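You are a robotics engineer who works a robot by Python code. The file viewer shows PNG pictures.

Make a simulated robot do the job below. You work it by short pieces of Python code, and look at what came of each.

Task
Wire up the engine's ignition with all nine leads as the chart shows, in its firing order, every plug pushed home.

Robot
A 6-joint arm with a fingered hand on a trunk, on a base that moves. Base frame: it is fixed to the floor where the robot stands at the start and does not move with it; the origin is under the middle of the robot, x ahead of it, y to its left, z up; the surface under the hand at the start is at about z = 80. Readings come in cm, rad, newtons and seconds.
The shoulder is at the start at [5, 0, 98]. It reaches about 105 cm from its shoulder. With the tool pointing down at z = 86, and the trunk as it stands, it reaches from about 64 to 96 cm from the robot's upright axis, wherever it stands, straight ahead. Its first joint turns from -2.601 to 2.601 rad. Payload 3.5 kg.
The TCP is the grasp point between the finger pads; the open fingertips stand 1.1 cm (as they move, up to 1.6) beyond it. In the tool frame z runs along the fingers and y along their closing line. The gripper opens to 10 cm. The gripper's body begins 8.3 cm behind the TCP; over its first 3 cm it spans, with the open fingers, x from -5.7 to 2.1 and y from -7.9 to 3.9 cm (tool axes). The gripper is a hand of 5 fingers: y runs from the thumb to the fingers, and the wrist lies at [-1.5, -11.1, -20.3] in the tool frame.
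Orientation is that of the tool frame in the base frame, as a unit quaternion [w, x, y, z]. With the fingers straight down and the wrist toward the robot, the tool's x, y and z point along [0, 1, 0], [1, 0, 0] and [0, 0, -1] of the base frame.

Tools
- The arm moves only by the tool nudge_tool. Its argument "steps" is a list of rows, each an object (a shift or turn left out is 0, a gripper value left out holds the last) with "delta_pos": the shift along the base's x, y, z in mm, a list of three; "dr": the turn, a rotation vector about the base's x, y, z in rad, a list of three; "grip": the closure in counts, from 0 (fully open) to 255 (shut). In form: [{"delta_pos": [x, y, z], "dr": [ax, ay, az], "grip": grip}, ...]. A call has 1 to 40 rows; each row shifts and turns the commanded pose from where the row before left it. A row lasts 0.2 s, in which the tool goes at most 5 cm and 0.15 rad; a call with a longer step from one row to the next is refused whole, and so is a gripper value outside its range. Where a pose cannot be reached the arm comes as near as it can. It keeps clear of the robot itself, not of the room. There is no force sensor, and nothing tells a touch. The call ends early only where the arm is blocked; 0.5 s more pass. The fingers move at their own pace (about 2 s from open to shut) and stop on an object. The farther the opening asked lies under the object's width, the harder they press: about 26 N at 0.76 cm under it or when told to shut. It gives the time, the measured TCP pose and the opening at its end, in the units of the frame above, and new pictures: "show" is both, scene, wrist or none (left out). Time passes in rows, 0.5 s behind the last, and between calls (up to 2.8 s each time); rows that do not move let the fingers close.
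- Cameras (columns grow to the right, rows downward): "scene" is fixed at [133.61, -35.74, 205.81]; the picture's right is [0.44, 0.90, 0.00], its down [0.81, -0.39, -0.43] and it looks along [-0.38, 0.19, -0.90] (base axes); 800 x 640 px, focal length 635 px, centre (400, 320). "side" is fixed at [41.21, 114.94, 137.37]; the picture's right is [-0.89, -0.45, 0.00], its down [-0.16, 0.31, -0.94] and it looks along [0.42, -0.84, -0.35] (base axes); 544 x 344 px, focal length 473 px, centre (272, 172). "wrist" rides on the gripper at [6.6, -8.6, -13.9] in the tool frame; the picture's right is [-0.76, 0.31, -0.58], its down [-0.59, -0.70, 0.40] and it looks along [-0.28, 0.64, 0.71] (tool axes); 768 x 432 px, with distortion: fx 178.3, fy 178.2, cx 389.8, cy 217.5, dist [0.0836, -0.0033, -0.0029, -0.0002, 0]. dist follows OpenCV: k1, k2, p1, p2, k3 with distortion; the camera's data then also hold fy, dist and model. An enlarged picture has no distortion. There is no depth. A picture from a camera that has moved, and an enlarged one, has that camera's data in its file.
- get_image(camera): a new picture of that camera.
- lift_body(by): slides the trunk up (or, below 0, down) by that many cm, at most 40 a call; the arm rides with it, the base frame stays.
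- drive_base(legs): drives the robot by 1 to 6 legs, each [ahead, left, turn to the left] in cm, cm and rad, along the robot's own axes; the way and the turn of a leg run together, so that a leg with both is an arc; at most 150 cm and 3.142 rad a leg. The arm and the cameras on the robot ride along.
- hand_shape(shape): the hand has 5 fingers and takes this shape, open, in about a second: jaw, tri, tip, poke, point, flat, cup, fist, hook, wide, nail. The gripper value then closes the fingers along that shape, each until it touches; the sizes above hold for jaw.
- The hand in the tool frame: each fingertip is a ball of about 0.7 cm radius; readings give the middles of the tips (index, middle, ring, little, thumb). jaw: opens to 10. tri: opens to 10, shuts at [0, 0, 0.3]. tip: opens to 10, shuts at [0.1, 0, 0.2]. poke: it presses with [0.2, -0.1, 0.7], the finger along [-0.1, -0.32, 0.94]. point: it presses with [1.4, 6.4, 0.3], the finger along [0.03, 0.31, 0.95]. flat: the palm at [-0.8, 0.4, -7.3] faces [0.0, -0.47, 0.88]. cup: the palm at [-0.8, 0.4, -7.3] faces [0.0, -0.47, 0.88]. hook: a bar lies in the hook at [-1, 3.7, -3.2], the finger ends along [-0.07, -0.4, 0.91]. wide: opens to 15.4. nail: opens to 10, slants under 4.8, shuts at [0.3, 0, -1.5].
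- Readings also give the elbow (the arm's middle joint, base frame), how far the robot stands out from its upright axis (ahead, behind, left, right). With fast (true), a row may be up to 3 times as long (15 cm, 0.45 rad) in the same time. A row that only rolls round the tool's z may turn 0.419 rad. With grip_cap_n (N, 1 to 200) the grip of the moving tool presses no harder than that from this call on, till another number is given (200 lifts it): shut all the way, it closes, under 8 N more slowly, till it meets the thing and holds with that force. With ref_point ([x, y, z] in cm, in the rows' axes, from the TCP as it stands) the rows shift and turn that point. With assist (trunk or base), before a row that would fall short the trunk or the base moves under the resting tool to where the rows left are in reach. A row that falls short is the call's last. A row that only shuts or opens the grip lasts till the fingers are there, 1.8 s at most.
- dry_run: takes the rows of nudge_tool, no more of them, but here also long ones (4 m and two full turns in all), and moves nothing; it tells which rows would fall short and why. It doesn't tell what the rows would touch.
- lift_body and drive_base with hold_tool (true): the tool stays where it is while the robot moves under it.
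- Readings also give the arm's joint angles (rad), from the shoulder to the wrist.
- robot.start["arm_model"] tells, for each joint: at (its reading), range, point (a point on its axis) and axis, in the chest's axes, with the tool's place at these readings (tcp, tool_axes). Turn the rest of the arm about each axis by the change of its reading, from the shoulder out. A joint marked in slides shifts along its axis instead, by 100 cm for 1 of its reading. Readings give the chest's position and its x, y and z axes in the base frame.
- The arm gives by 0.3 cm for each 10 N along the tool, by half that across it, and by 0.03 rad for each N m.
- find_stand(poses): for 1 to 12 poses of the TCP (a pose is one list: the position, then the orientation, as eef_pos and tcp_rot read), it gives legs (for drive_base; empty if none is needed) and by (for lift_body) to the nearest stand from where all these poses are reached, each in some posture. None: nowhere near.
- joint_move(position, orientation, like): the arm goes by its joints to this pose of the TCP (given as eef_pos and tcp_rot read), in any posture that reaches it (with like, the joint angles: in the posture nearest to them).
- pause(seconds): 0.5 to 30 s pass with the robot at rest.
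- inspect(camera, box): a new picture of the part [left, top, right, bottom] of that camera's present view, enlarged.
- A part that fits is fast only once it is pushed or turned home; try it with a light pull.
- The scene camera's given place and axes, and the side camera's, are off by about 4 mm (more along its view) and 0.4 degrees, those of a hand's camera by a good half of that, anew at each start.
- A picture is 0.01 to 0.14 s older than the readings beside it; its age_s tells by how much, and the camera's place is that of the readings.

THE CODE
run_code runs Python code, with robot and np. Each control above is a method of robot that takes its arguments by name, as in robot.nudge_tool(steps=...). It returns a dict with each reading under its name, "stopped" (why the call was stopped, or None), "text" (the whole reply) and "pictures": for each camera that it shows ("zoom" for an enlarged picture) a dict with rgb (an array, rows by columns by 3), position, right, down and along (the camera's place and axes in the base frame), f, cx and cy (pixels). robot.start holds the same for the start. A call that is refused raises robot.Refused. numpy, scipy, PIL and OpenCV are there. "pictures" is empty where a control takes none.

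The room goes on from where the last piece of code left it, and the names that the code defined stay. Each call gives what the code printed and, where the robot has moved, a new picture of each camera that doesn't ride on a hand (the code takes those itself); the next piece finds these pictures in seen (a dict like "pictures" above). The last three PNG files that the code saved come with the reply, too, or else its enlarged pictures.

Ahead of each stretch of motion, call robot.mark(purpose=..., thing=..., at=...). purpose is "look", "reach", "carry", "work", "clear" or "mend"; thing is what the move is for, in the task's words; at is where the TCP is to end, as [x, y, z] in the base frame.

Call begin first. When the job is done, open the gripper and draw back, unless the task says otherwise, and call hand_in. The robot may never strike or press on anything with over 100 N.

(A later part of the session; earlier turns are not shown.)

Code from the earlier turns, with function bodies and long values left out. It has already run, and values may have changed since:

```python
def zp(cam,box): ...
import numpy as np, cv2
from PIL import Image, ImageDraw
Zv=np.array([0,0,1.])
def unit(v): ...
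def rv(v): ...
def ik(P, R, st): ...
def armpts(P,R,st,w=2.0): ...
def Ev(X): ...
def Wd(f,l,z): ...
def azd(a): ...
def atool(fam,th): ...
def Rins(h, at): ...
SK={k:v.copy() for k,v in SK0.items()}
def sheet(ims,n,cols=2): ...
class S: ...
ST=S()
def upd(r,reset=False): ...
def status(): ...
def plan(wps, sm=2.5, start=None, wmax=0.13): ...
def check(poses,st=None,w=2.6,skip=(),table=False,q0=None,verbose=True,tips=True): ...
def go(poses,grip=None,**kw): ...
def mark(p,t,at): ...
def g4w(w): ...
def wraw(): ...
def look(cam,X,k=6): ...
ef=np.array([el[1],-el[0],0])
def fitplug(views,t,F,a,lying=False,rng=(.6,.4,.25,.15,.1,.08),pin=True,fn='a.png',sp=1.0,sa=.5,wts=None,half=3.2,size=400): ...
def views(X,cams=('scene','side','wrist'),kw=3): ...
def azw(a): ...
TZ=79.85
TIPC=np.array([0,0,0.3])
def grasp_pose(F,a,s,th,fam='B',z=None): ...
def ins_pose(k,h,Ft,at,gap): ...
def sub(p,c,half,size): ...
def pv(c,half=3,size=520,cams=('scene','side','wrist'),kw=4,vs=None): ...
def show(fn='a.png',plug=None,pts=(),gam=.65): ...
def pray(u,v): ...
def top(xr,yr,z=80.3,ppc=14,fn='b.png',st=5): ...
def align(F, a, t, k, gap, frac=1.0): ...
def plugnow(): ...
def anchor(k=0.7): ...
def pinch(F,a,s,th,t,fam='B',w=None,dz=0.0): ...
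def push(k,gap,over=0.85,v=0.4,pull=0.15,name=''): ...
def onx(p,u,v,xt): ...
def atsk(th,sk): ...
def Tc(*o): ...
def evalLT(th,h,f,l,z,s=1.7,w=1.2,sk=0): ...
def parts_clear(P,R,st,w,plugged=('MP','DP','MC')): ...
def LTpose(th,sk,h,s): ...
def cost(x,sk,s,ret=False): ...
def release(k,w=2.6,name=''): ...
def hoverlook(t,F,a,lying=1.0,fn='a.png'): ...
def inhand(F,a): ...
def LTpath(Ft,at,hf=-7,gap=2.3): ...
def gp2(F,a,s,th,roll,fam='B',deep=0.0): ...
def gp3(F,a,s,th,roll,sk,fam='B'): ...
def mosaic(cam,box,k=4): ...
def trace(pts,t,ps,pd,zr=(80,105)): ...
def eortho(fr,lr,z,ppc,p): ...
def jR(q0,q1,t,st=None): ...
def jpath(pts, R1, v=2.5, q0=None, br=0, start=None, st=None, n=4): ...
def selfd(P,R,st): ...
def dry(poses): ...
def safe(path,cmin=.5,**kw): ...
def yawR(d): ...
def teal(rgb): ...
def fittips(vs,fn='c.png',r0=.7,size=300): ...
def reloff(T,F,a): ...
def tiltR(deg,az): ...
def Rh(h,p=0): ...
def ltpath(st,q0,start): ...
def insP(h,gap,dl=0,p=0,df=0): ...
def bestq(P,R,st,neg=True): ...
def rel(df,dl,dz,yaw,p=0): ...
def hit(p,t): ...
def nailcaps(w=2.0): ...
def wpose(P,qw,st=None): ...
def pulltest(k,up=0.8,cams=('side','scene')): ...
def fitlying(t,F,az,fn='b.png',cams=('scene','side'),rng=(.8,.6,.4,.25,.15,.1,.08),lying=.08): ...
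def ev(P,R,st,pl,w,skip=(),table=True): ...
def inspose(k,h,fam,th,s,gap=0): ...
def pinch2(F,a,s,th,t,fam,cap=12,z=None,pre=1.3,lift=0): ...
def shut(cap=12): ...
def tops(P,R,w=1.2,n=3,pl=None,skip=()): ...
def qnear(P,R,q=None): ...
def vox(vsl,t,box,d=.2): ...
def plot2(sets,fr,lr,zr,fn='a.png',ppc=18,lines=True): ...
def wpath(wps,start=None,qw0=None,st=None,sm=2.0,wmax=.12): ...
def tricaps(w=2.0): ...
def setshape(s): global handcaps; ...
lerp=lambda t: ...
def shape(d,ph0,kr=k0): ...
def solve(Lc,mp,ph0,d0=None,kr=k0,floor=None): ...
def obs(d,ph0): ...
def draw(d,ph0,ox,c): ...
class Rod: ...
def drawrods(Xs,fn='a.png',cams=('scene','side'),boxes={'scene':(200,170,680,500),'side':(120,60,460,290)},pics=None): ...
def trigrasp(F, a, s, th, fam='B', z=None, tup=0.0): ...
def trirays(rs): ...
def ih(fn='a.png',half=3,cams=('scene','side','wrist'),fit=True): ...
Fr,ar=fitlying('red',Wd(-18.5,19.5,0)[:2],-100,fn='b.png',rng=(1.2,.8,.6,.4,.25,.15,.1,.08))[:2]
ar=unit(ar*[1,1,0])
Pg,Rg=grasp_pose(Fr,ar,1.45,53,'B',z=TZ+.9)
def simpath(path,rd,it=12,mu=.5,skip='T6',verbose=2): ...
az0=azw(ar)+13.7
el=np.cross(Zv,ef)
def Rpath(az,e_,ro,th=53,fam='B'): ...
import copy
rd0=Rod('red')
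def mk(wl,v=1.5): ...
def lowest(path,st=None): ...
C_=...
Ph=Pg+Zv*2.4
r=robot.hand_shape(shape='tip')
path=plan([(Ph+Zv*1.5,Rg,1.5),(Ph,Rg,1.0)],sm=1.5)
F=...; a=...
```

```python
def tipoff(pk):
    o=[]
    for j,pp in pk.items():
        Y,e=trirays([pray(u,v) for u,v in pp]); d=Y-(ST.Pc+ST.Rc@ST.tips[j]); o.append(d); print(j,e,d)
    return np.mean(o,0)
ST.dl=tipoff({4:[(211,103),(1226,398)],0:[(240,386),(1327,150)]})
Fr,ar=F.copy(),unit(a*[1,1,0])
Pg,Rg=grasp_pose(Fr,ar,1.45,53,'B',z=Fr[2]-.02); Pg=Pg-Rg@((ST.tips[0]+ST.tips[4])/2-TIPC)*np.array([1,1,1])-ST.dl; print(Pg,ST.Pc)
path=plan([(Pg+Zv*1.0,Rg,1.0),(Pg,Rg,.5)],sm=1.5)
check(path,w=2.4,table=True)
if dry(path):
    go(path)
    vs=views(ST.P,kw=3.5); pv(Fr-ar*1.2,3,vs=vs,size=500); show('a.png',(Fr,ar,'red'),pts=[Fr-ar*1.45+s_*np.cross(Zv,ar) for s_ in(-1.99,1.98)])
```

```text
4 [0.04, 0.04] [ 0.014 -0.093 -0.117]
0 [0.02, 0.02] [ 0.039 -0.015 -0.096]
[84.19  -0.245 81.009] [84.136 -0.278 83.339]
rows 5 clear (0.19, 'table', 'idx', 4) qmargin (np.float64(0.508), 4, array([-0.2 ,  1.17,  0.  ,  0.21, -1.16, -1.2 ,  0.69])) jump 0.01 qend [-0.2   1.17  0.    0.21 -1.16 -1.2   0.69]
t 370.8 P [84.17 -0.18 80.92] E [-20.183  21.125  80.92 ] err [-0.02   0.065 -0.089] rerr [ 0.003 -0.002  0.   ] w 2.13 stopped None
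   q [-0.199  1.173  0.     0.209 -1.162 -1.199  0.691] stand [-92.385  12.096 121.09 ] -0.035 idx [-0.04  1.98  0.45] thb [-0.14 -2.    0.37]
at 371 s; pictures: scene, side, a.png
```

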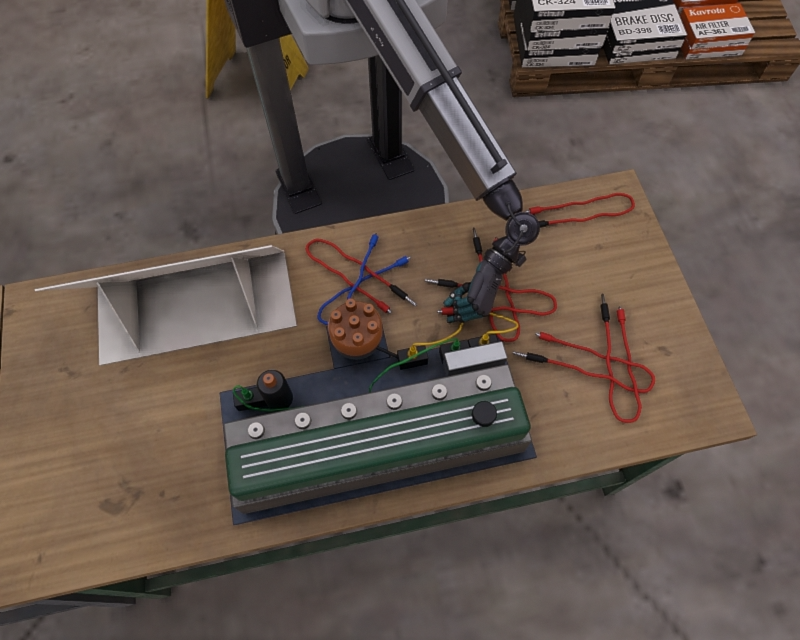

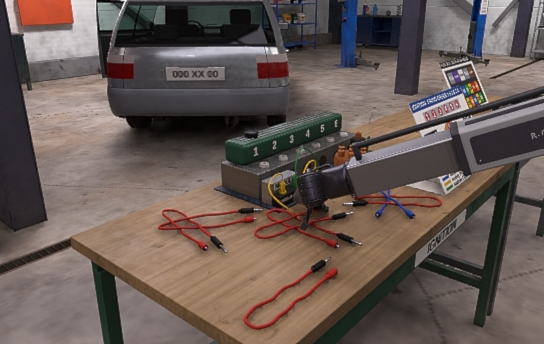

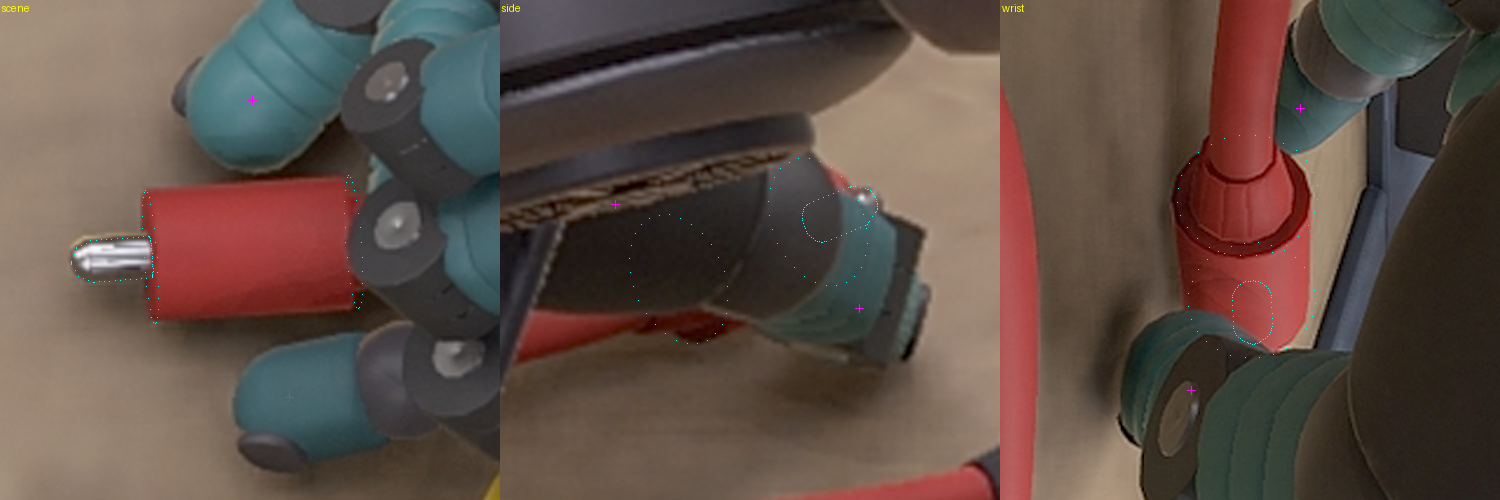

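```python
def wshot(label=''):
    # fixed crop of the hand camera round the fingertips
    wraw(); X=ST.P+ST.R@np.array([.3,0,0.]); p=look('wrist',X,4.0); w=ST.wp; c=w['position']+np.stack([w['right'],w['down'],w['along']],1)@WC
    q=sub(p,c,2.6,375); im=Image.fromarray(np.clip(255*(q['rgb']/255.)**.65,0,255).astype(np.uint8)); d=ImageDraw.Draw(im)
    for g in range(0,375,36): d.point([(g,y) for y in range(0,375,36)],fill=(255,255,0))
    d.text((2,2),label+' w=%.2f'%ST.w,fill=(255,255,0)); ST.shots.append(im); sheet(ST.shots[-8:],'a.png',4)
w_=wraw(); WC=np.stack([w_['right'],w_['down'],w_['along']],1).T@(ST.P+ST.R@np.array([.3,0,0.])-w_['position'])
ST.shots=[]
r=robot.nudge_tool(steps=[{'grip':255},{},{}],grip_cap_n=200); upd(r); status(); wshot('shut')
Pg,Rg=ST.Pc.copy(),ST.Rc.copy(); az0=azw(ar)+13.7
ST.at=Rg.T@ar; ST.Ft=Rg.T@(Fr-Pg); ST.inn=Rg.T@np.cross(ar,Zv); ST.t='red'
wl=[(0,0,2,-4,0,15),(0,0,3.7,-8,-8,37),(0,0,5.3,-9,-16,58),(0,0,7,-7,-29,78),(0,0,10,-3,-50,88),(0,0,14,0,-89,85)]
full=mk(wl); print(lowest(full),safe(full,.3,w=1.4,table=True,tips=False))
mark('carry','red plug to tower 6',SK['T6']+Zv*3.5)
go(full[:3]); wshot('row 3')
```

```text
t 371.9 P [84.18 -0.19 80.88] E [-20.171  21.118  80.88 ] err [-0.01   0.055 -0.129] rerr [ 0.003 -0.002  0.   ] w 1.84 stopped None
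   q [-0.199  1.173  0.     0.209 -1.162 -1.199  0.691] stand [-92.373  12.088 121.08 ] -0.035 idx [0.13 1.31 0.35] thb [-0.04 -1.07  0.14]
rows 22 clear (1.17, 'table', 'thb', 0) qmargin (np.float64(0.319), 12, array([-0.27,  1.11,  0.  ,  0.23, -1.61, -1.69,  2.21])) jump 0.14 qend [-0.15  1.38  0.    0.11 -0.91 -1.25  2.43]
   self 6.06
(np.float64(2.6), 'cam') True
t 373.0 P [84.27 -0.16 82.99] E [-20.09   21.168  82.99 ] err [ 0.08   0.085 -0.001] rerr [-0.003  0.001  0.004] w 1.32 stopped None
   q [-0.229  1.147  0.     0.201 -1.361 -1.262  0.995] stand [-92.375  12.098 121.08 ] -0.035 idx [0.16 1.54 0.35] thb [ 0.06 -1.07  0.16]
at 373 s; pictures: scene, side, a.png
```

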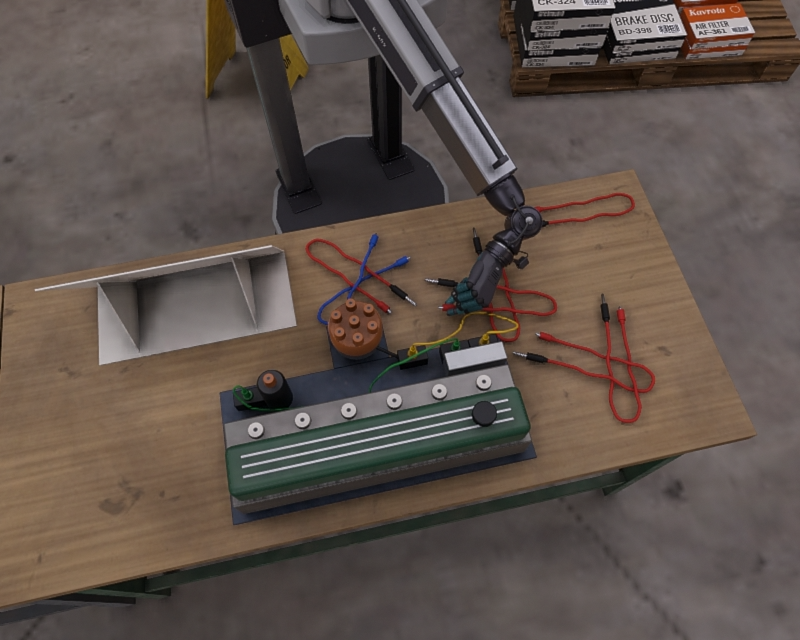

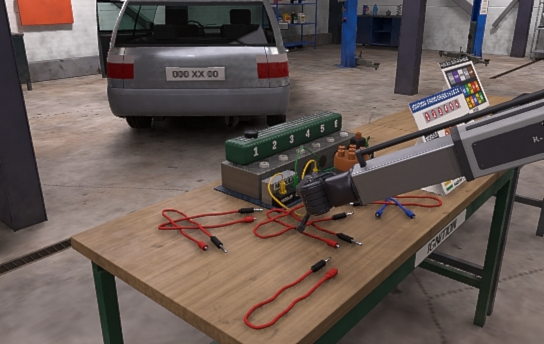

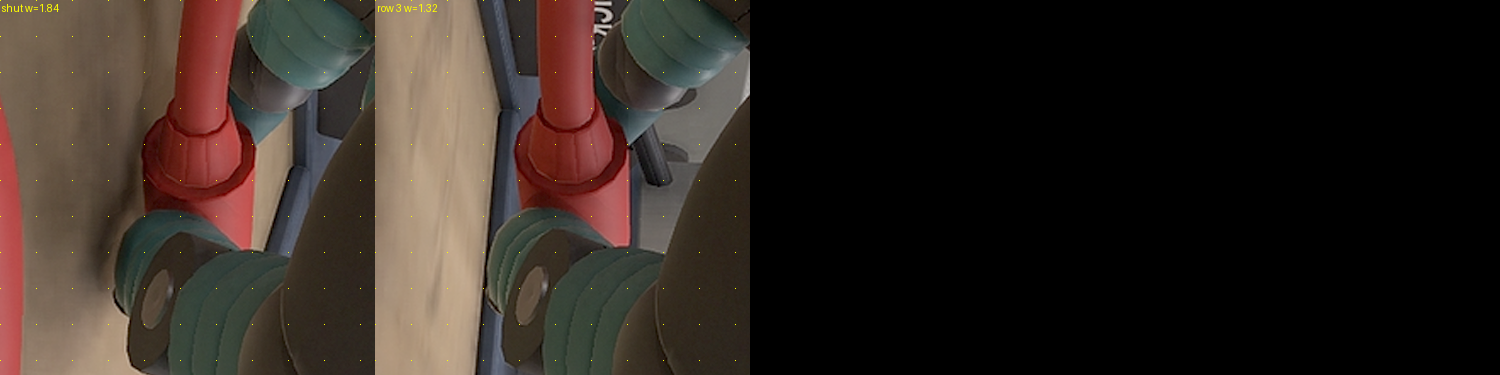

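```python
go(full[3:12]); wshot('row 12')
```

```text
t 375.5 P [84.17 -0.13 87.74] E [-20.194  21.174  87.74 ] err [-0.02   0.115  0.069] rerr [-0.001 -0.004  0.001] w 1.82 stopped None
   q [-0.267  1.094  0.     0.232 -1.646 -1.669  2.114] stand [-92.377  12.108 121.08 ] -0.035 idx [0.15 1.39 0.25] thb [-0.11 -1.12  0.14]
at 376 s; pictures: scene, side, a.png
```

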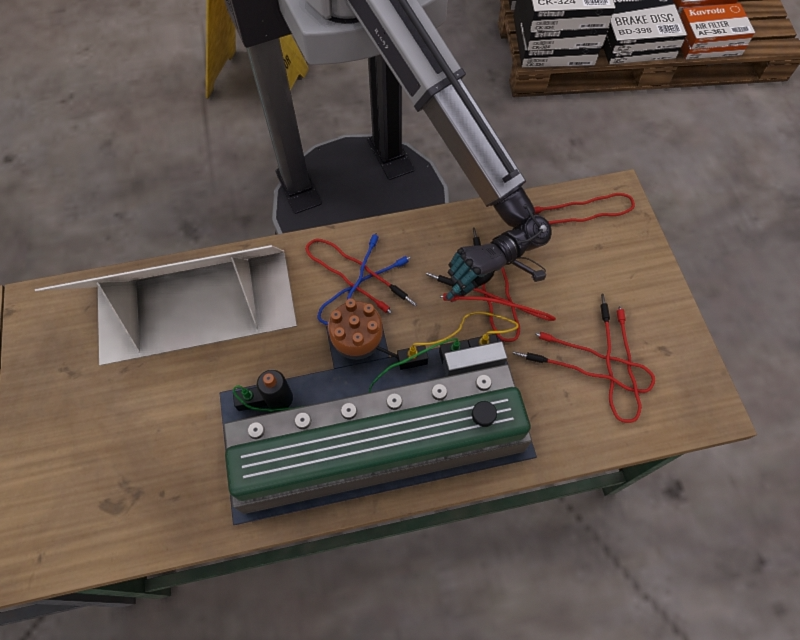

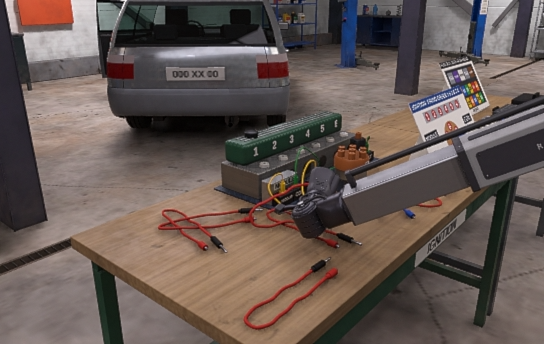

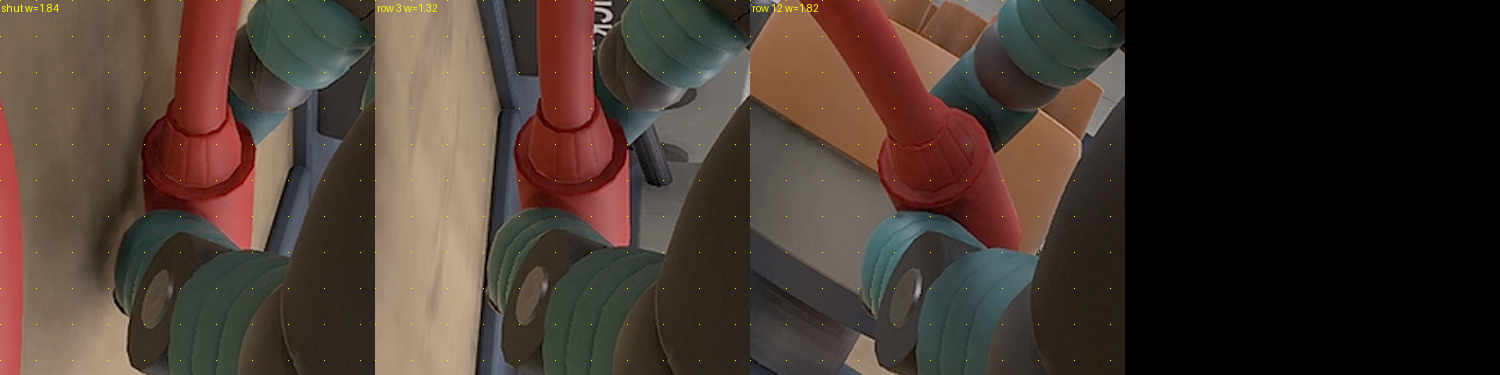

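```python
c_=ST.Ft-1.45*ST.at; at2=rv(np.array([0,np.radians(-13),0]))@ST.at; print(ST.at,at2)
ST.at=at2; ST.Ft=c_+1.45*at2
F,a=ih('b.png')
rd=copy.deepcopy(rd0); Xs,My=simpath(full[:12],rd,it=20,verbose=0); print(My.round(),rd.info())
drawrods([rd.X],'c.png')
```

```text
[-0.602 -0.     0.799] [-0.766 -0.     0.643]
fit [('scene', 31, 0.021), ('wrist', 24, 0.015)] Ft [-1.238  0.258  1.165] was [-1.071  0.039  1.397] theta 34.8 ay 2.6
[ 178.   74.   36.   19.    8.   -3.  -12.  -19.  -29.  -47.  -76. -118.] ('free plug F', [-24.8, 18.6, 80.6], 'az', -123, 'el', 2, 'top', [-18.1, 24.0, 88.5], 'M', [-359.0, 176.0, 27.0])
at 379 s; pictures: b.png, c.png
```

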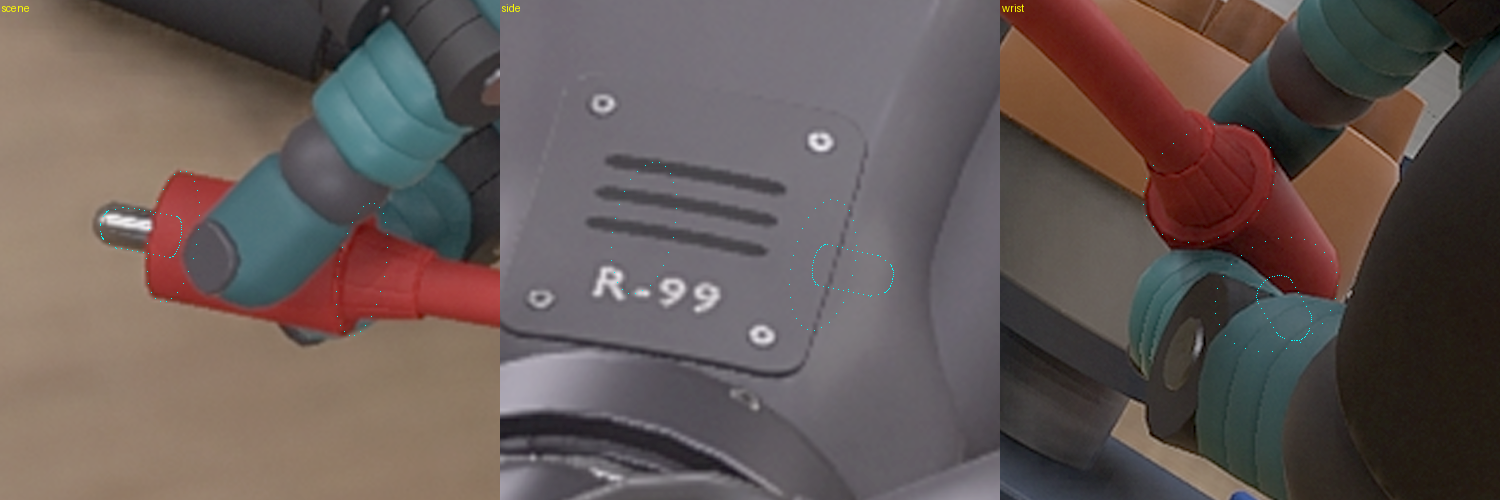

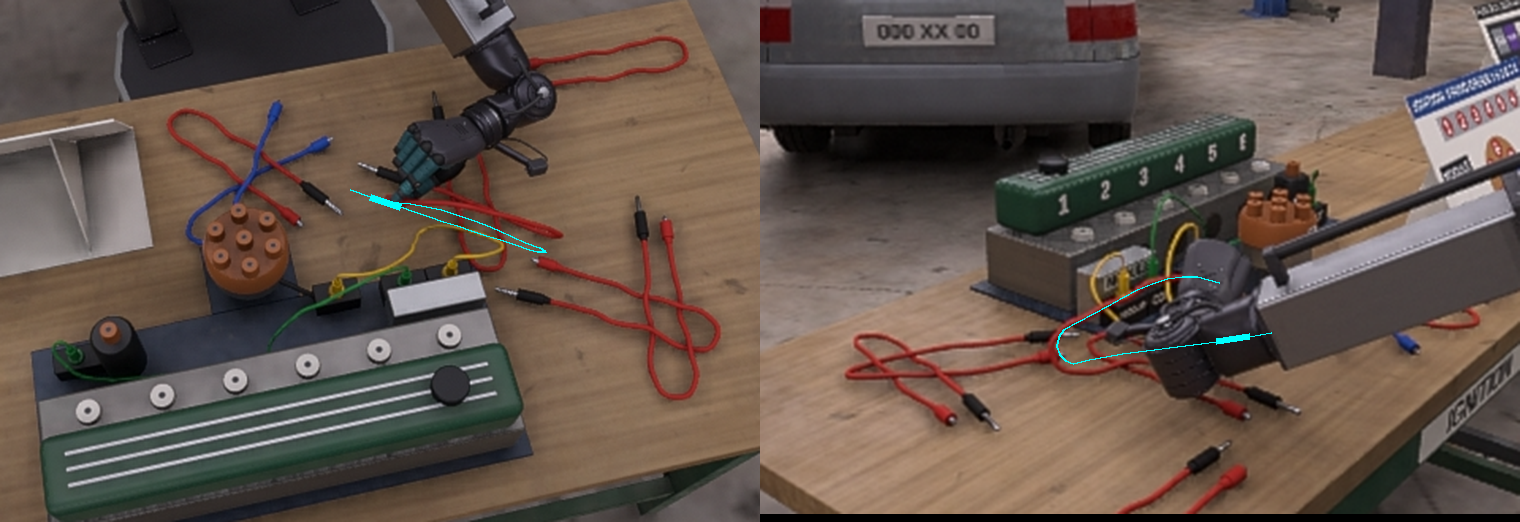

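```python
Fb,ab=fitlying('black',Wd(-28.8,19.5,0)[:2],-125,fn='b.png',cams=('scene',),rng=(1.5,1.0,.6,.4,.25,.15,.1))[:2]
CT_=np.array([0.02,0.12,0.27])
def simv(path,rd,th,fam='B',s=1.45,c=.045,mu=.8,it=14,skip='T6',dt=.2,verbose=0):
    log=[]
    for i,(P,R) in enumerate(path):
        at=atool(fam,th); rd.settle(P+R@(CT_+s*at),R@at,R@ST.inn,ST.plugged,skip,it=it,mu=mu); My=(R.T@rd.M)[1]*(1 if fam=='B' else -1); th+=c*My*dt
        log.append((round(My),round(th)))
        if verbose and (i%verbose==0 or i==len(path)-1): print(i,Ev(P)[0].round(1),'My',round(My),'th',round(th,1),'el',round(np.degrees(np.arcsin(np.clip((R@at)[2],-1,1)))),*rd.info()[:8])
    return th,log
best=None
for mu_ in (.6,1.0):
    rd=Rod('red',gapw=4.5); rd.settle(Fr,ar,np.cross(ar,Zv),ST.plugged,it=60,mu=0,end=(Wd(-27.8,20,80.65),azd(-112)))
    th_,log=simv([full[0]]*2+full[:3]+[full[2]]*5+full[3:12]+[full[11]]*17,rd,53,mu=mu_); print(mu_,log[::2],rd.info())
    if mu_==1.0: rdn=rd
drawrods([rdn.X],'c.png')
```

```text
black [75.979  1.247 80.644] E [-28.48   20.595  80.644] az eng -123.7 el -0.2 [('scene', 49, 0.023)]
0.6 [(-69, 52), (-57, 51), (-81, 50), (-70, 49), (-59, 47), (-57, 46), (-57, 45), (-52, 44), (-53, 44), (-78, 42), (-72, 41), (-67, 40), (-63, 39), (-59, 38), (-56, 36), (-53, 36), (-51, 35), (-49, 34)] ('free plug F', [-27.4, 20.1, 80.6], 'az', -129, 'el', 2, 'top', [-17.9, 24.0, 88.6], 'M', [-309.0, 183.0, 104.0])
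1.0 [(-69, 52), (-57, 51), (-81, 50), (-69, 49), (-59, 47), (-56, 46), (-51, 46), (-46, 45), (-47, 44), (-69, 43), (-65, 42), (-59, 40), (-55, 39), (-50, 39), (-47, 38), (-43, 37), (-40, 36), (-37, 35)] ('free plug F', [-27.7, 20.0, 80.6], 'az', -127, 'el', 2, 'top', [-18.0, 24.1, 88.6], 'M', [-325.0, 177.0, 117.0])
at 379 s; pictures: b.png, c.png
```

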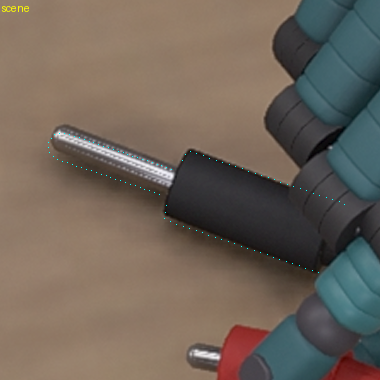

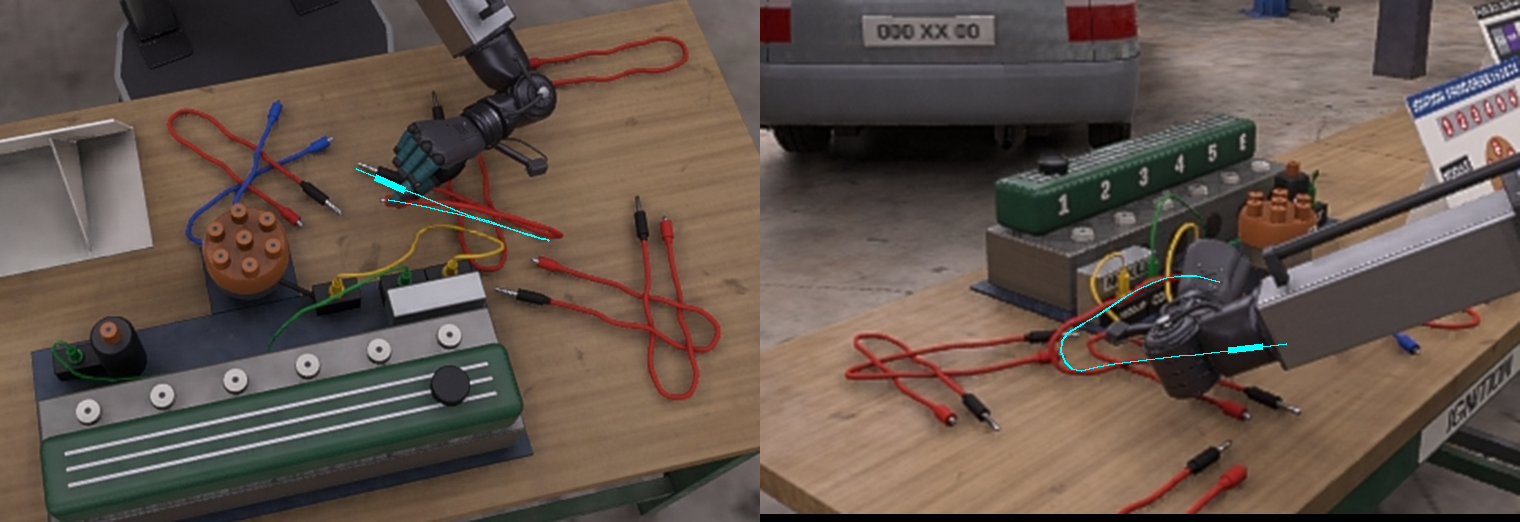

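```python
at50=atool('B',50); Ft50=CT_+1.45*at50
def fin(h1,h2,zu=14,df=0,mid=None):
    P6,R6=ins_pose('T6',h2,Ft50,at50,2.0)
    w_=[(Pg+Zv*10+df*.5*ef,mid if mid is not None else Rpath(az0-3+h1*.5,-52,88),1.5),(Pg+Zv*zu+df*ef,Rins(h1,at50),1.5),(P6,R6,2.5)]
    return plan(w_,sm=1.5)
for h1,h2,df in[(-5,0,0),(-25,-20,0),(-35,-30,0),(15,15,0),(-5,0,-5),(-25,-10,-4),(-40,0,0)]:
    path=fin(h1,h2,df=df); rd=copy.deepcopy(rdn); th_,log=simv(path+[path[-1]]*15,rd,33,it=12)
    print(h1,h2,df,log[::3],rd.info()[:6]); c=check(path,w=1.4,table=True)
```

```text
-5 0 0 [(-146, 32), (-210, 26), (-374, 18), (-507, 5), (-507, -9), (-416, -20), (-369, -30), (-297, -39), (-237, -46), (-188, -52), (-149, -56), (-116, -59)] ('free plug F', [-20.2, 6.0, 81.2], 'az', -162, 'el', -21)
rows 20 clear (2.5, 'sT3', 'idx', 16) qmargin (np.float64(0.333), 1, array([-0.26,  1.13,  0.  ,  0.23, -1.56, -1.67,  2.22])) jump 0.08 qend [ 0.23  1.4   0.    0.13 -0.85 -0.89  2.16]
-25 -20 0 [(-143, 32), (-203, 27), (-311, 19), (-466, 8), (-511, -5), (-310, -15), (-384, -25), (-331, -34), (-292, -42), (-258, -50), (-182, -55), (-126, -59)] ('free plug F', [-20.9, 4.8, 81.2], 'az', 192, 'el', -21)
rows 20 clear (2.49, 'sT3', 'idx', 16) qmargin (np.float64(0.198), 4, array([-0.25,  1.22,  0.  ,  0.24, -1.33, -1.81,  2.44])) jump 0.08 qend [ 0.16  1.41  0.    0.17 -0.93 -1.22  2.45]
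-35 -30 0 [(-146, 32), (-196, 27), (-237, 21), (-352, 12), (-533, -1), (-426, -14), (-336, -23), (-318, -33), (-264, -40), (-224, -46), (-204, -52), (-181, -57)] ('free plug F', [-21.4, 6.5, 81.2], 'az', 169, 'el', -21)
rows 21 clear (2.5, 'sT3', 'idx', 17) qmargin (np.float64(0.123), 5, array([-0.24,  1.25,  0.  ,  0.26, -1.26, -1.88,  2.49])) jump 0.08 qend [ 0.14  1.42  0.    0.2  -0.93 -1.38  2.56]
15 15 0 [(-150, 32), (-217, 26), (-382, 18), (-522, 4), (-501, -9), (-432, -20), (-339, -30), (-246, -37), (-189, -43), (-145, -47), (-110, -50), (-83, -53)] ('free plug F', [-19.0, 6.8, 81.2], 'az', -164, 'el', -20)
rows 20 clear (2.49, 'sT3', 'idx', 16) qmargin (np.float64(0.307), 10, array([-0.05,  1.36,  0.  ,  0.06, -0.89, -0.88,  2.22])) jump 0.11 qend [ 0.3   1.39  0.    0.11 -0.67 -0.66  1.83]
-5 0 -5 [(-146, 32), (-208, 26), (-372, 18), (-499, 5), (-524, -8), (-447, -21), (-387, -33), (-295, -42), (-232, -48), (-185, -54), (-147, -58), (-116, -61)] ('free plug F', [-21.9, 9.9, 81.1], 'az', 187, 'el', -20)
rows 21 clear (2.49, 'sT3', 'thb', 18) qmargin (np.float64(0.324), 10, array([-0.15,  1.36,  0.  ,  0.06, -0.94, -1.23,  2.53])) jump 0.08 qend [ 0.23  1.4   0.    0.13 -0.85 -0.89  2.16]
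-25 -10 -4 [(-143, 32), (-199, 27), (-345, 19), (-494, 7), (-527, -7), (-409, -19), (-344, -30), (-328, -39), (-246, -47), (-170, -52), (-121, -55), (-87, -58)] ('free plug F', [-20.8, 4.8, 81.2], 'az', 191, 'el', -22)
rows 21 clear (2.51, 'sT3', 'idx', 17) qmargin (np.float64(0.188), 4, array([-0.26,  1.21,  0.  ,  0.23, -1.33, -1.82,  2.44])) jump 0.08 qend [ 0.19  1.41  0.    0.15 -0.9  -1.06  2.32]
-40 0 0 [(-145, 32), (-195, 27), (-207, 22), (-311, 14), (-533, 1), (-268, -10), (-192, -14), (-236, -21), (-228, -28), (-186, -33), (-201, -38), (-195, -44)] ('free plug F', [-21.3, 5.5, 81.3], 'az', 182, 'el', -23)
rows 21 clear (2.49, 'sT3', 'idx', 17) qmargin (np.float64(0.083), 5, array([-0.24,  1.25,  0.  ,  0.27, -1.26, -1.92,  2.49])) jump 0.1 qend [ 0.23  1.4   0.    0.13 -0.85 -0.89  2.16]
at 379 s; pictures: none, as the robot has not moved
```

```python
back_=[(P+Zv*.35,R) for P,R in full[:11][::-1]]+[(Pg+Zv*.45,Rg)]
rd=copy.deepcopy(rdn); th_,log=simv(back_+[back_[-1]]*3,rd,32,it=12); print(log)
if safe(back_,.3,w=1.4,table=True,tips=False):
    mark('mend','set the red plug down to grip it anew',Pg)
    go(back_); wshot('down')
    r=robot.nudge_tool(steps=[{'grip':g4w(2.4)},{}]); upd(r)
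    go(plan([(ST.Pc+Zv*2.8,None,1.2)],sm=1.5))
    vs=views(Fr,kw=2.5)
    F,a,info,ims=fitplug(vs,'red',Fr,ar,lying=.08,fn='b.png',size=380,rng=(1.2,.8,.6,.4,.25,.15,.1,.08)); print(Ev(F),azw(a)+13.7,info)
```

```text
[(-37, 32), (-52, 31), (-67, 31), (-77, 30), (-81, 29), (-74, 28), (-52, 28), (-11, 28), (57, 28), (151, 30), (310, 33), (311, 35), (228, 37), (180, 39), (140, 40)]
rows 12 clear (1.41, 'table', 'thb', 11) qmargin (np.float64(0.384), 0, array([-0.26,  1.09,  0.  ,  0.22, -1.66, -1.62,  2.  ])) jump 0.14 qend [-0.2   1.18  0.    0.21 -1.16 -1.2   0.69]
   self 5.97
t 382.1 P [84.29 -0.31 81.48] E [-20.035  21.027  81.48 ] err [ 0.1   -0.065  0.021] rerr [-0.005  0.005  0.004] w 1.74 stopped None
   q [-0.199  1.18   0.     0.208 -1.161 -1.203  0.675] stand [-92.363  12.09  121.08 ] -0.035 idx [0.18 1.57 0.41] thb [ 0.08 -1.01  0.16]
t 385.0 P [84.22 -0.33 84.26] E [-20.099  20.991  84.26 ] err [ 0.03  -0.085  0.001] rerr [-0.004  0.003  0.005] w 2.83 stopped None
   q [-0.199  1.218  0.     0.197 -1.148 -1.216  0.642] stand [-92.373  12.088 121.08 ] -0.035 idx [0.12 1.93 0.3 ] thb [-0.03 -1.94  0.37]
[[-20.441  19.208  80.62 ]] -106.45938749476734 [('scene', 36, 0.017), ('side', 28, 0.025), ('wrist', 28, 0.024)]
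at 385 s; pictures: scene, side, a.png, b.png
```

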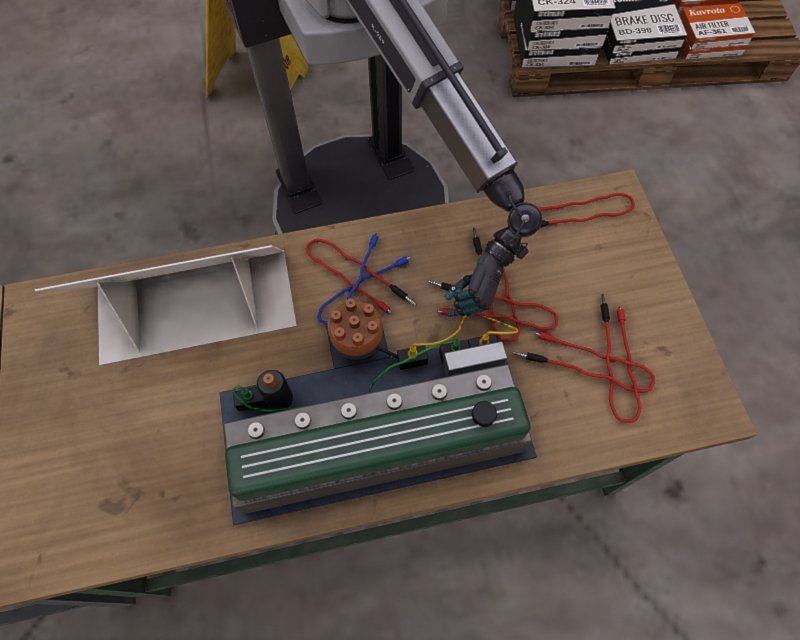

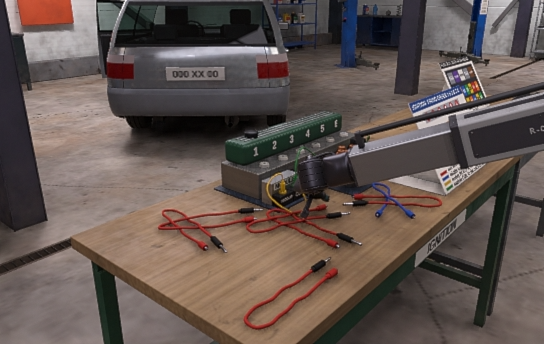

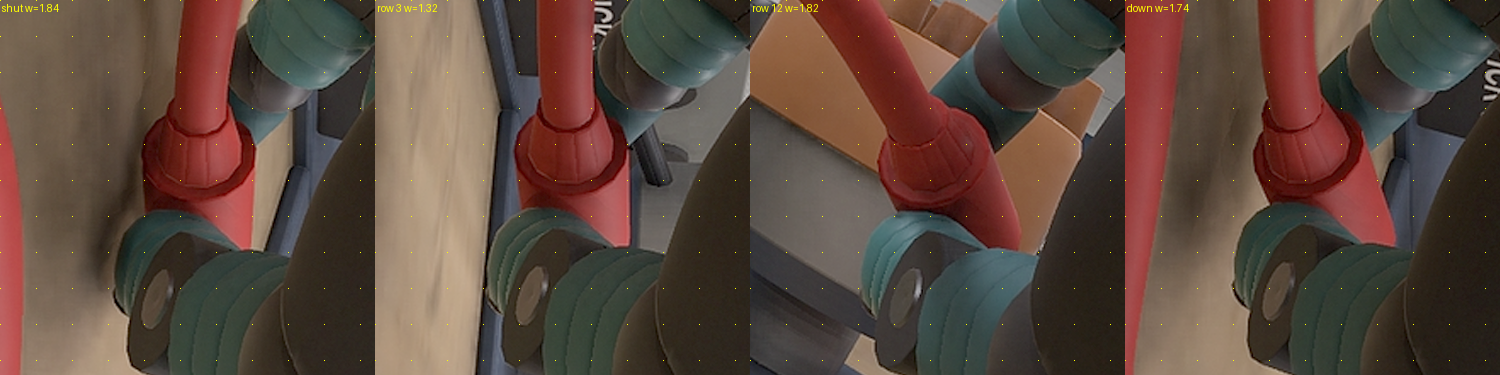

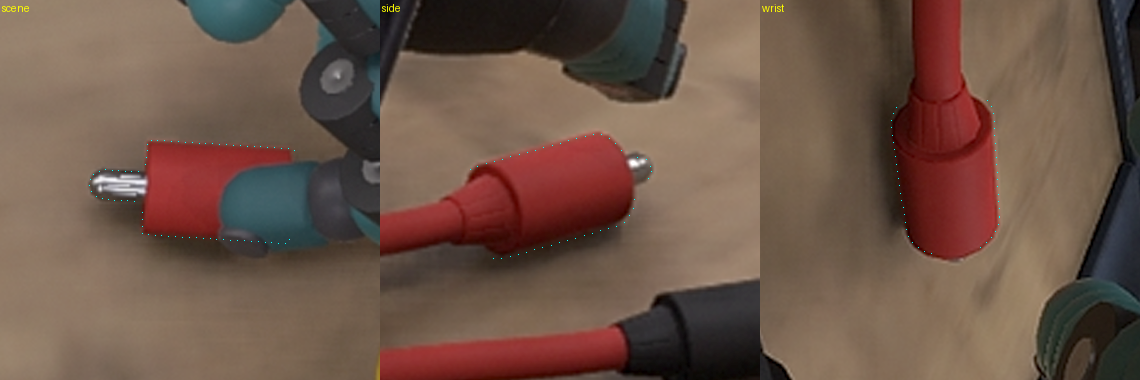

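```python
Fr,ar=F.copy(),unit(a*[1,1,0]); Fr[2]=TZ+.8
p1=zp('scene',[420,250,580,378]); p2=zp('side',[220,160,370,255])
sheet([Image.fromarray(p1['rgb']).resize((750,600)),Image.fromarray(p2['rgb']).resize((750,474))],'a.png',2)
lib17b='''
TI=np.array([.85,1.42,.33]); TM=np.array([-.87,1.42,.35]); TT=np.array([-.02,-1.3,.25])
def trigeo(th,k=.8,fam='B'):
    lo,hi=(TI,TM) if fam=='B' else (TM,TI); u=unit(lo-TT); a0=atool(fam,th); at=unit(a0-k*u*(u@a0)); return (lo+TT)/2,u,at,hi
def trigrasp(F,a,s,th,fam='B',k=.8,dz=0.0,tup=0.0):
    # the line thumb - lower finger goes level through the plug's axis, s behind the front face
    C,u,at,hi=trigeo(th,k,fam); a=unit(a); n=unit(np.cross(Zv,a))*(1 if fam=='B' else -1); v=unit(u-at*(u@at))
    R=np.stack([a,n,np.cross(a,n)],1)@np.stack([at,v,np.cross(at,v)],1).T; R=rv(a*(-1 if fam=='B' else 1)*tup/2.8)@R
    return F-a*s-R@C+Zv*dz,R
'''
open('lib17.py','w').write(lib17b); exec(lib17b); setshape('tri')
for th in(44,48,52):
  for k_ in(.5,.8,1):
    P,R=trigrasp(Fr,ar,1.75,th,'B',k_); C,u,at,hi=trigeo(th,k_)
    ym=[y for y in np.arange(1.6,.4,-.02) if np.linalg.norm(np.cross(np.array([hi[0],y,hi[2]])-C,at))>1.38][-1]
    print(th,k_,'touch y',round(ym,2),'s I,M,T',[round((Fr-P-R@t_)@ar,2) for t_ in(TI,TM*[1,.7,1],TT)],'h',[round((P+R@t_)[2]-TZ,2) for t_ in(TI,TM*[1,.7,1],TT)],lowest([(P,R)]),'cam',Ev(P+R@[6.8,-9.5,-15])[0].round(1),ev(P,R,ST.st,ST.plugged,2.3,table=False))
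```

```text
44 0.5 touch y 1.24 s I,M,T [np.float64(1.89), np.float64(0.72), np.float64(1.61)] h [np.float64(0.8), np.float64(1.85), np.float64(0.8)] (np.float64(3.2), 'cam') cam [-24.2  39.1  84.8] ([[0.22, -1.21, -1.3, 1.07]], [0.5, 0.5], 6.5, (3.91, 'boxes', 'plm'))
44 0.8 touch y 1.28 s I,M,T [np.float64(1.81), np.float64(0.68), np.float64(1.69)] h [np.float64(0.8), np.float64(1.85), np.float64(0.8)] (np.float64(3.2), 'cam') cam [-23.1  39.3  84.8] ([[0.23, -1.19, -1.36, 1.08]], [0.51, 0.51], 6.5, (3.64, 'boxes', 'plm'))
44 1 touch y 1.32 s I,M,T [np.float64(1.75), np.float64(0.66), np.float64(1.75)] h [np.float64(0.8), np.float64(1.85), np.float64(0.8)] (np.float64(3.2), 'cam') cam [-22.3  39.4  84.8] ([[0.23, -1.18, -1.4, 1.09]], [0.48, 0.48], 6.5, (3.47, 'boxes', 'plm'))
48 0.5 touch y 1.16 s I,M,T [np.float64(1.88), np.float64(0.79), np.float64(1.62)] h [np.float64(0.8), np.float64(1.92), np.float64(0.8)] (np.float64(2.1), 'cam') cam [-24.   39.4  83.6] ([[0.23, -1.25, -1.35, 1.05]], [0.49, 0.49], 6.5, (3.6, 'boxes', 'plm'))
48 0.8 touch y 1.2 s I,M,T [np.float64(1.8), np.float64(0.76), np.float64(1.7)] h [np.float64(0.8), np.float64(1.92), np.float64(0.8)] (np.float64(2.1), 'cam') cam [-23.   39.5  83.6] ([[0.24, -1.23, -1.4, 1.06]], [0.47, 0.47], 6.5, (3.33, 'boxes', 'plm'))
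48 1 touch y 1.24 s I,M,T [np.float64(1.75), np.float64(0.74), np.float64(1.75)] h [np.float64(0.8), np.float64(1.92), np.float64(0.8)] (np.float64(2.1), 'cam') cam [-22.3  39.6  83.6] ([[0.24, -1.22, -1.44, 1.07]], [0.44, 0.44], 6.5, (3.16, 'boxes', 'plm'))
52 0.5 touch y 1.1 s I,M,T [np.float64(1.87), np.float64(0.86), np.float64(1.63)] h [np.float64(0.8), np.float64(1.99), np.float64(0.8)] (np.float64(0.9), 'cam') cam [-23.8  39.5  82.4] ([[0.24, -1.29, -1.4, 1.04]], [0.47, 0.47], 6.4, (3.3, 'boxes', 'plm'))
52 0.8 touch y 1.12 s I,M,T [np.float64(1.8), np.float64(0.83), np.float64(1.7)] h [np.float64(0.8), np.float64(1.99), np.float64(0.8)] (np.float64(0.9), 'cam') cam [-22.8  39.7  82.4] ([[0.25, -1.27, -1.44, 1.04]], [0.42, 0.42], 6.4, (3.03, 'boxes', 'plm'))
52 1 touch y 1.14 s I,M,T [np.float64(1.75), np.float64(0.82), np.float64(1.75)] h [np.float64(0.8), np.float64(1.99), np.float64(0.8)] (np.float64(0.9), 'cam') cam [-22.2  39.8  82.4] ([[0.25, -1.26, -1.47, 1.05]], [0.39, 0.39], 6.4, (2.85, 'boxes', 'plm'))
at 385 s; pictures: a.png
```

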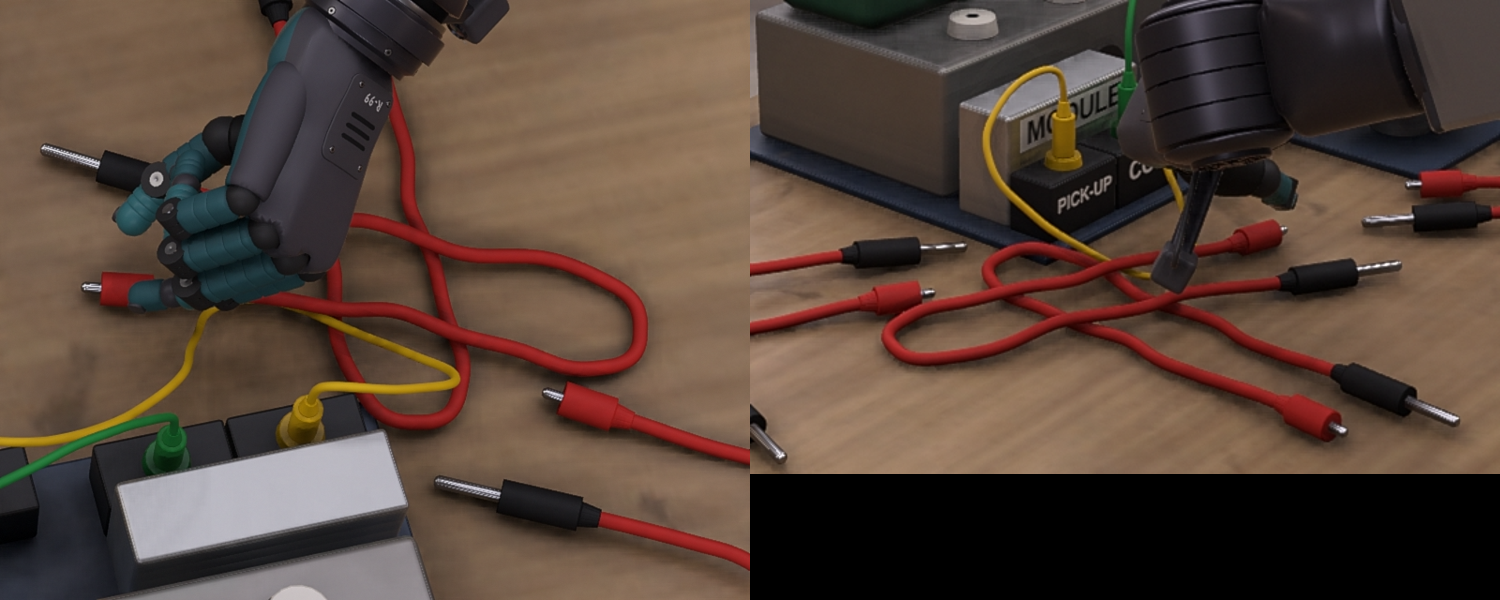

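```python
Pg,Rg=trigrasp(Fr,ar,1.7,49,'B',.7); Ph=Pg+Zv*2.3
mark('mend','grip the red plug with three fingers',Pg)
r=robot.hand_shape(shape='tri'); upd(r); setshape('tri')
r=robot.nudge_tool(steps=[{'grip':g4w(2.3)}]); upd(r)
path=plan([(Ph,Rg,1.0)],sm=1.5)
if safe(path,.3,w=2.4,table=True):
    go(path)
    anchor(); vs=views(Fr,kw=2.5)
    F,a,info,ims=fitplug(vs,'red',Fr,ar,lying=.08,fn=None,size=380); print(Ev(F),azw(a)+13.7,info, ST.tips[[0,1,4]])
    vs=views(ST.P-Zv,kw=3.5); pv(ST.P-Zv*.8,3.2,vs=vs,size=500); show('a.png',(F,a,'red'),pts=[ST.Pc+ST.Rc@ST.tips[j] for j in(0,1,4)])
```

```text
rows 5 clear (2.1, 'table', 'thb', 4) qmargin (np.float64(0.523), 4, array([-0.22,  1.19,  0.  ,  0.23, -1.24, -1.41,  1.03])) jump 0.11 qend [-0.22  1.19  0.    0.23 -1.24 -1.41  1.03]
   self 5.95
t 389.7 P [84.35 -0.32 83.3 ] E [-19.975  21.031  83.3  ] err [ 0.205  0.123 -0.122] rerr [-0.001  0.004  0.001] w 2.31 stopped None
   q [-0.22   1.189  0.     0.23  -1.241 -1.408  1.021] stand [-92.363  12.09  121.08 ] -0.035 idx [0.94 1.82 0.39] thb [ 0.09 -2.01  0.25]
anchor: cam-tcp [ 0.03  -0.095 -0.059] Pc [84.299 -0.39  83.316]
[[-20.37   19.202  80.643]] -105.45662553728212 [('scene', 20, 0.032), ('side', 16, 0.004), ('wrist', 29, 0.04)] [[ 0.94  1.82  0.39]
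 [-0.77  1.9   0.42]
 [ 0.09 -2.01  0.25]]
at 390 s; pictures: scene, side, a.png
```

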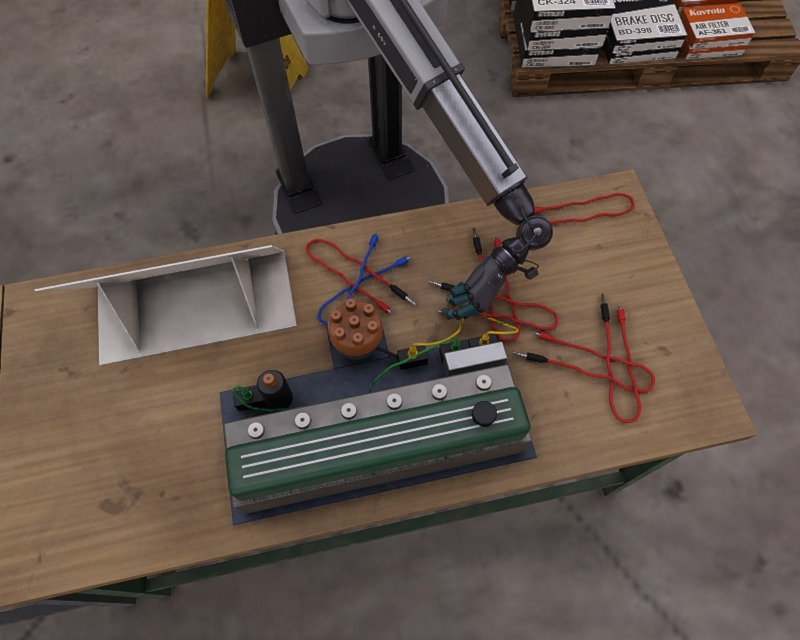

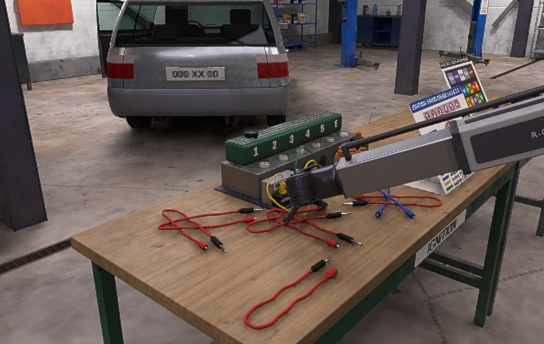

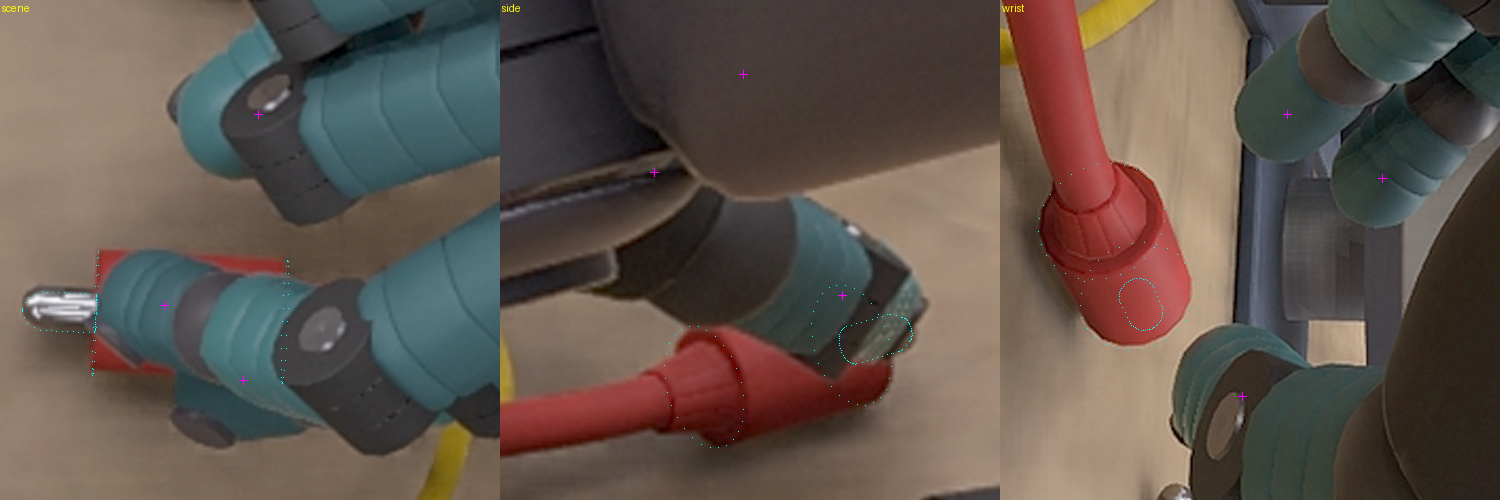

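```python
ST.dl=tipoff({4:[(240,116),(1236,388)],0:[(228,386),(1283,112)],1:[(153,305),(1380,178)]})
Fr,ar=F.copy(),unit(a*[1,1,0])
Pg,Rg=trigrasp(Fr,ar,1.7,49,'B',.7,dz=-.04,tup=.1)
m_=(ST.tips[0]+ST.tips[4])/2-(TI+TT)/2; m_[1]=0; Pg=Pg-Rg@m_-ST.dl; print(m_,Pg,ST.Pc)
path=plan([(Pg+Zv*1.0,Rg,1.0),(Pg,Rg,.5)],sm=1.5)
check(path,w=2.4,table=True)
if dry(path):
    go(path)
    vs=views(ST.P,kw=3.5); pv(Fr-ar*1.2,3,vs=vs,size=500); n_=np.cross(Zv,ar); show('a.png',(Fr,ar,'red'),pts=[Fr-ar*1.55-2.0*n_,Fr-ar*1.75+1.9*n_])
```

```text
4 [0.08, 0.08] [-0.028 -0.213 -0.082]
0 [0.04, 0.04] [-0.006 -0.199 -0.072]
1 [0.03, 0.03] [-0.03  -0.129 -0.017]
[0.1  0.   0.03] [84.18  -0.304 81.232] [84.299 -0.39  83.316]
rows 5 clear (-0.02, 'table', 'thb', 4) qmargin (np.float64(0.489), 4, array([-0.22,  1.16,  0.  ,  0.23, -1.23, -1.38,  1.01])) jump 0.01 qend [-0.22  1.16  0.    0.23 -1.23 -1.38  1.01]
t 390.8 P [84.1  -0.26 81.49] E [-20.232  21.031  81.49 ] err [-0.08   0.044  0.258] rerr [ 0.002 -0.004  0.002] w 2.26 stopped None
   q [-0.216  1.168  0.     0.232 -1.225 -1.382  1.012] stand [-92.375  12.098 121.09 ] -0.035 idx [0.94 1.82 0.39] thb [-0.11 -1.82  0.26]
at 391 s; pictures: scene, side, a.png
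```

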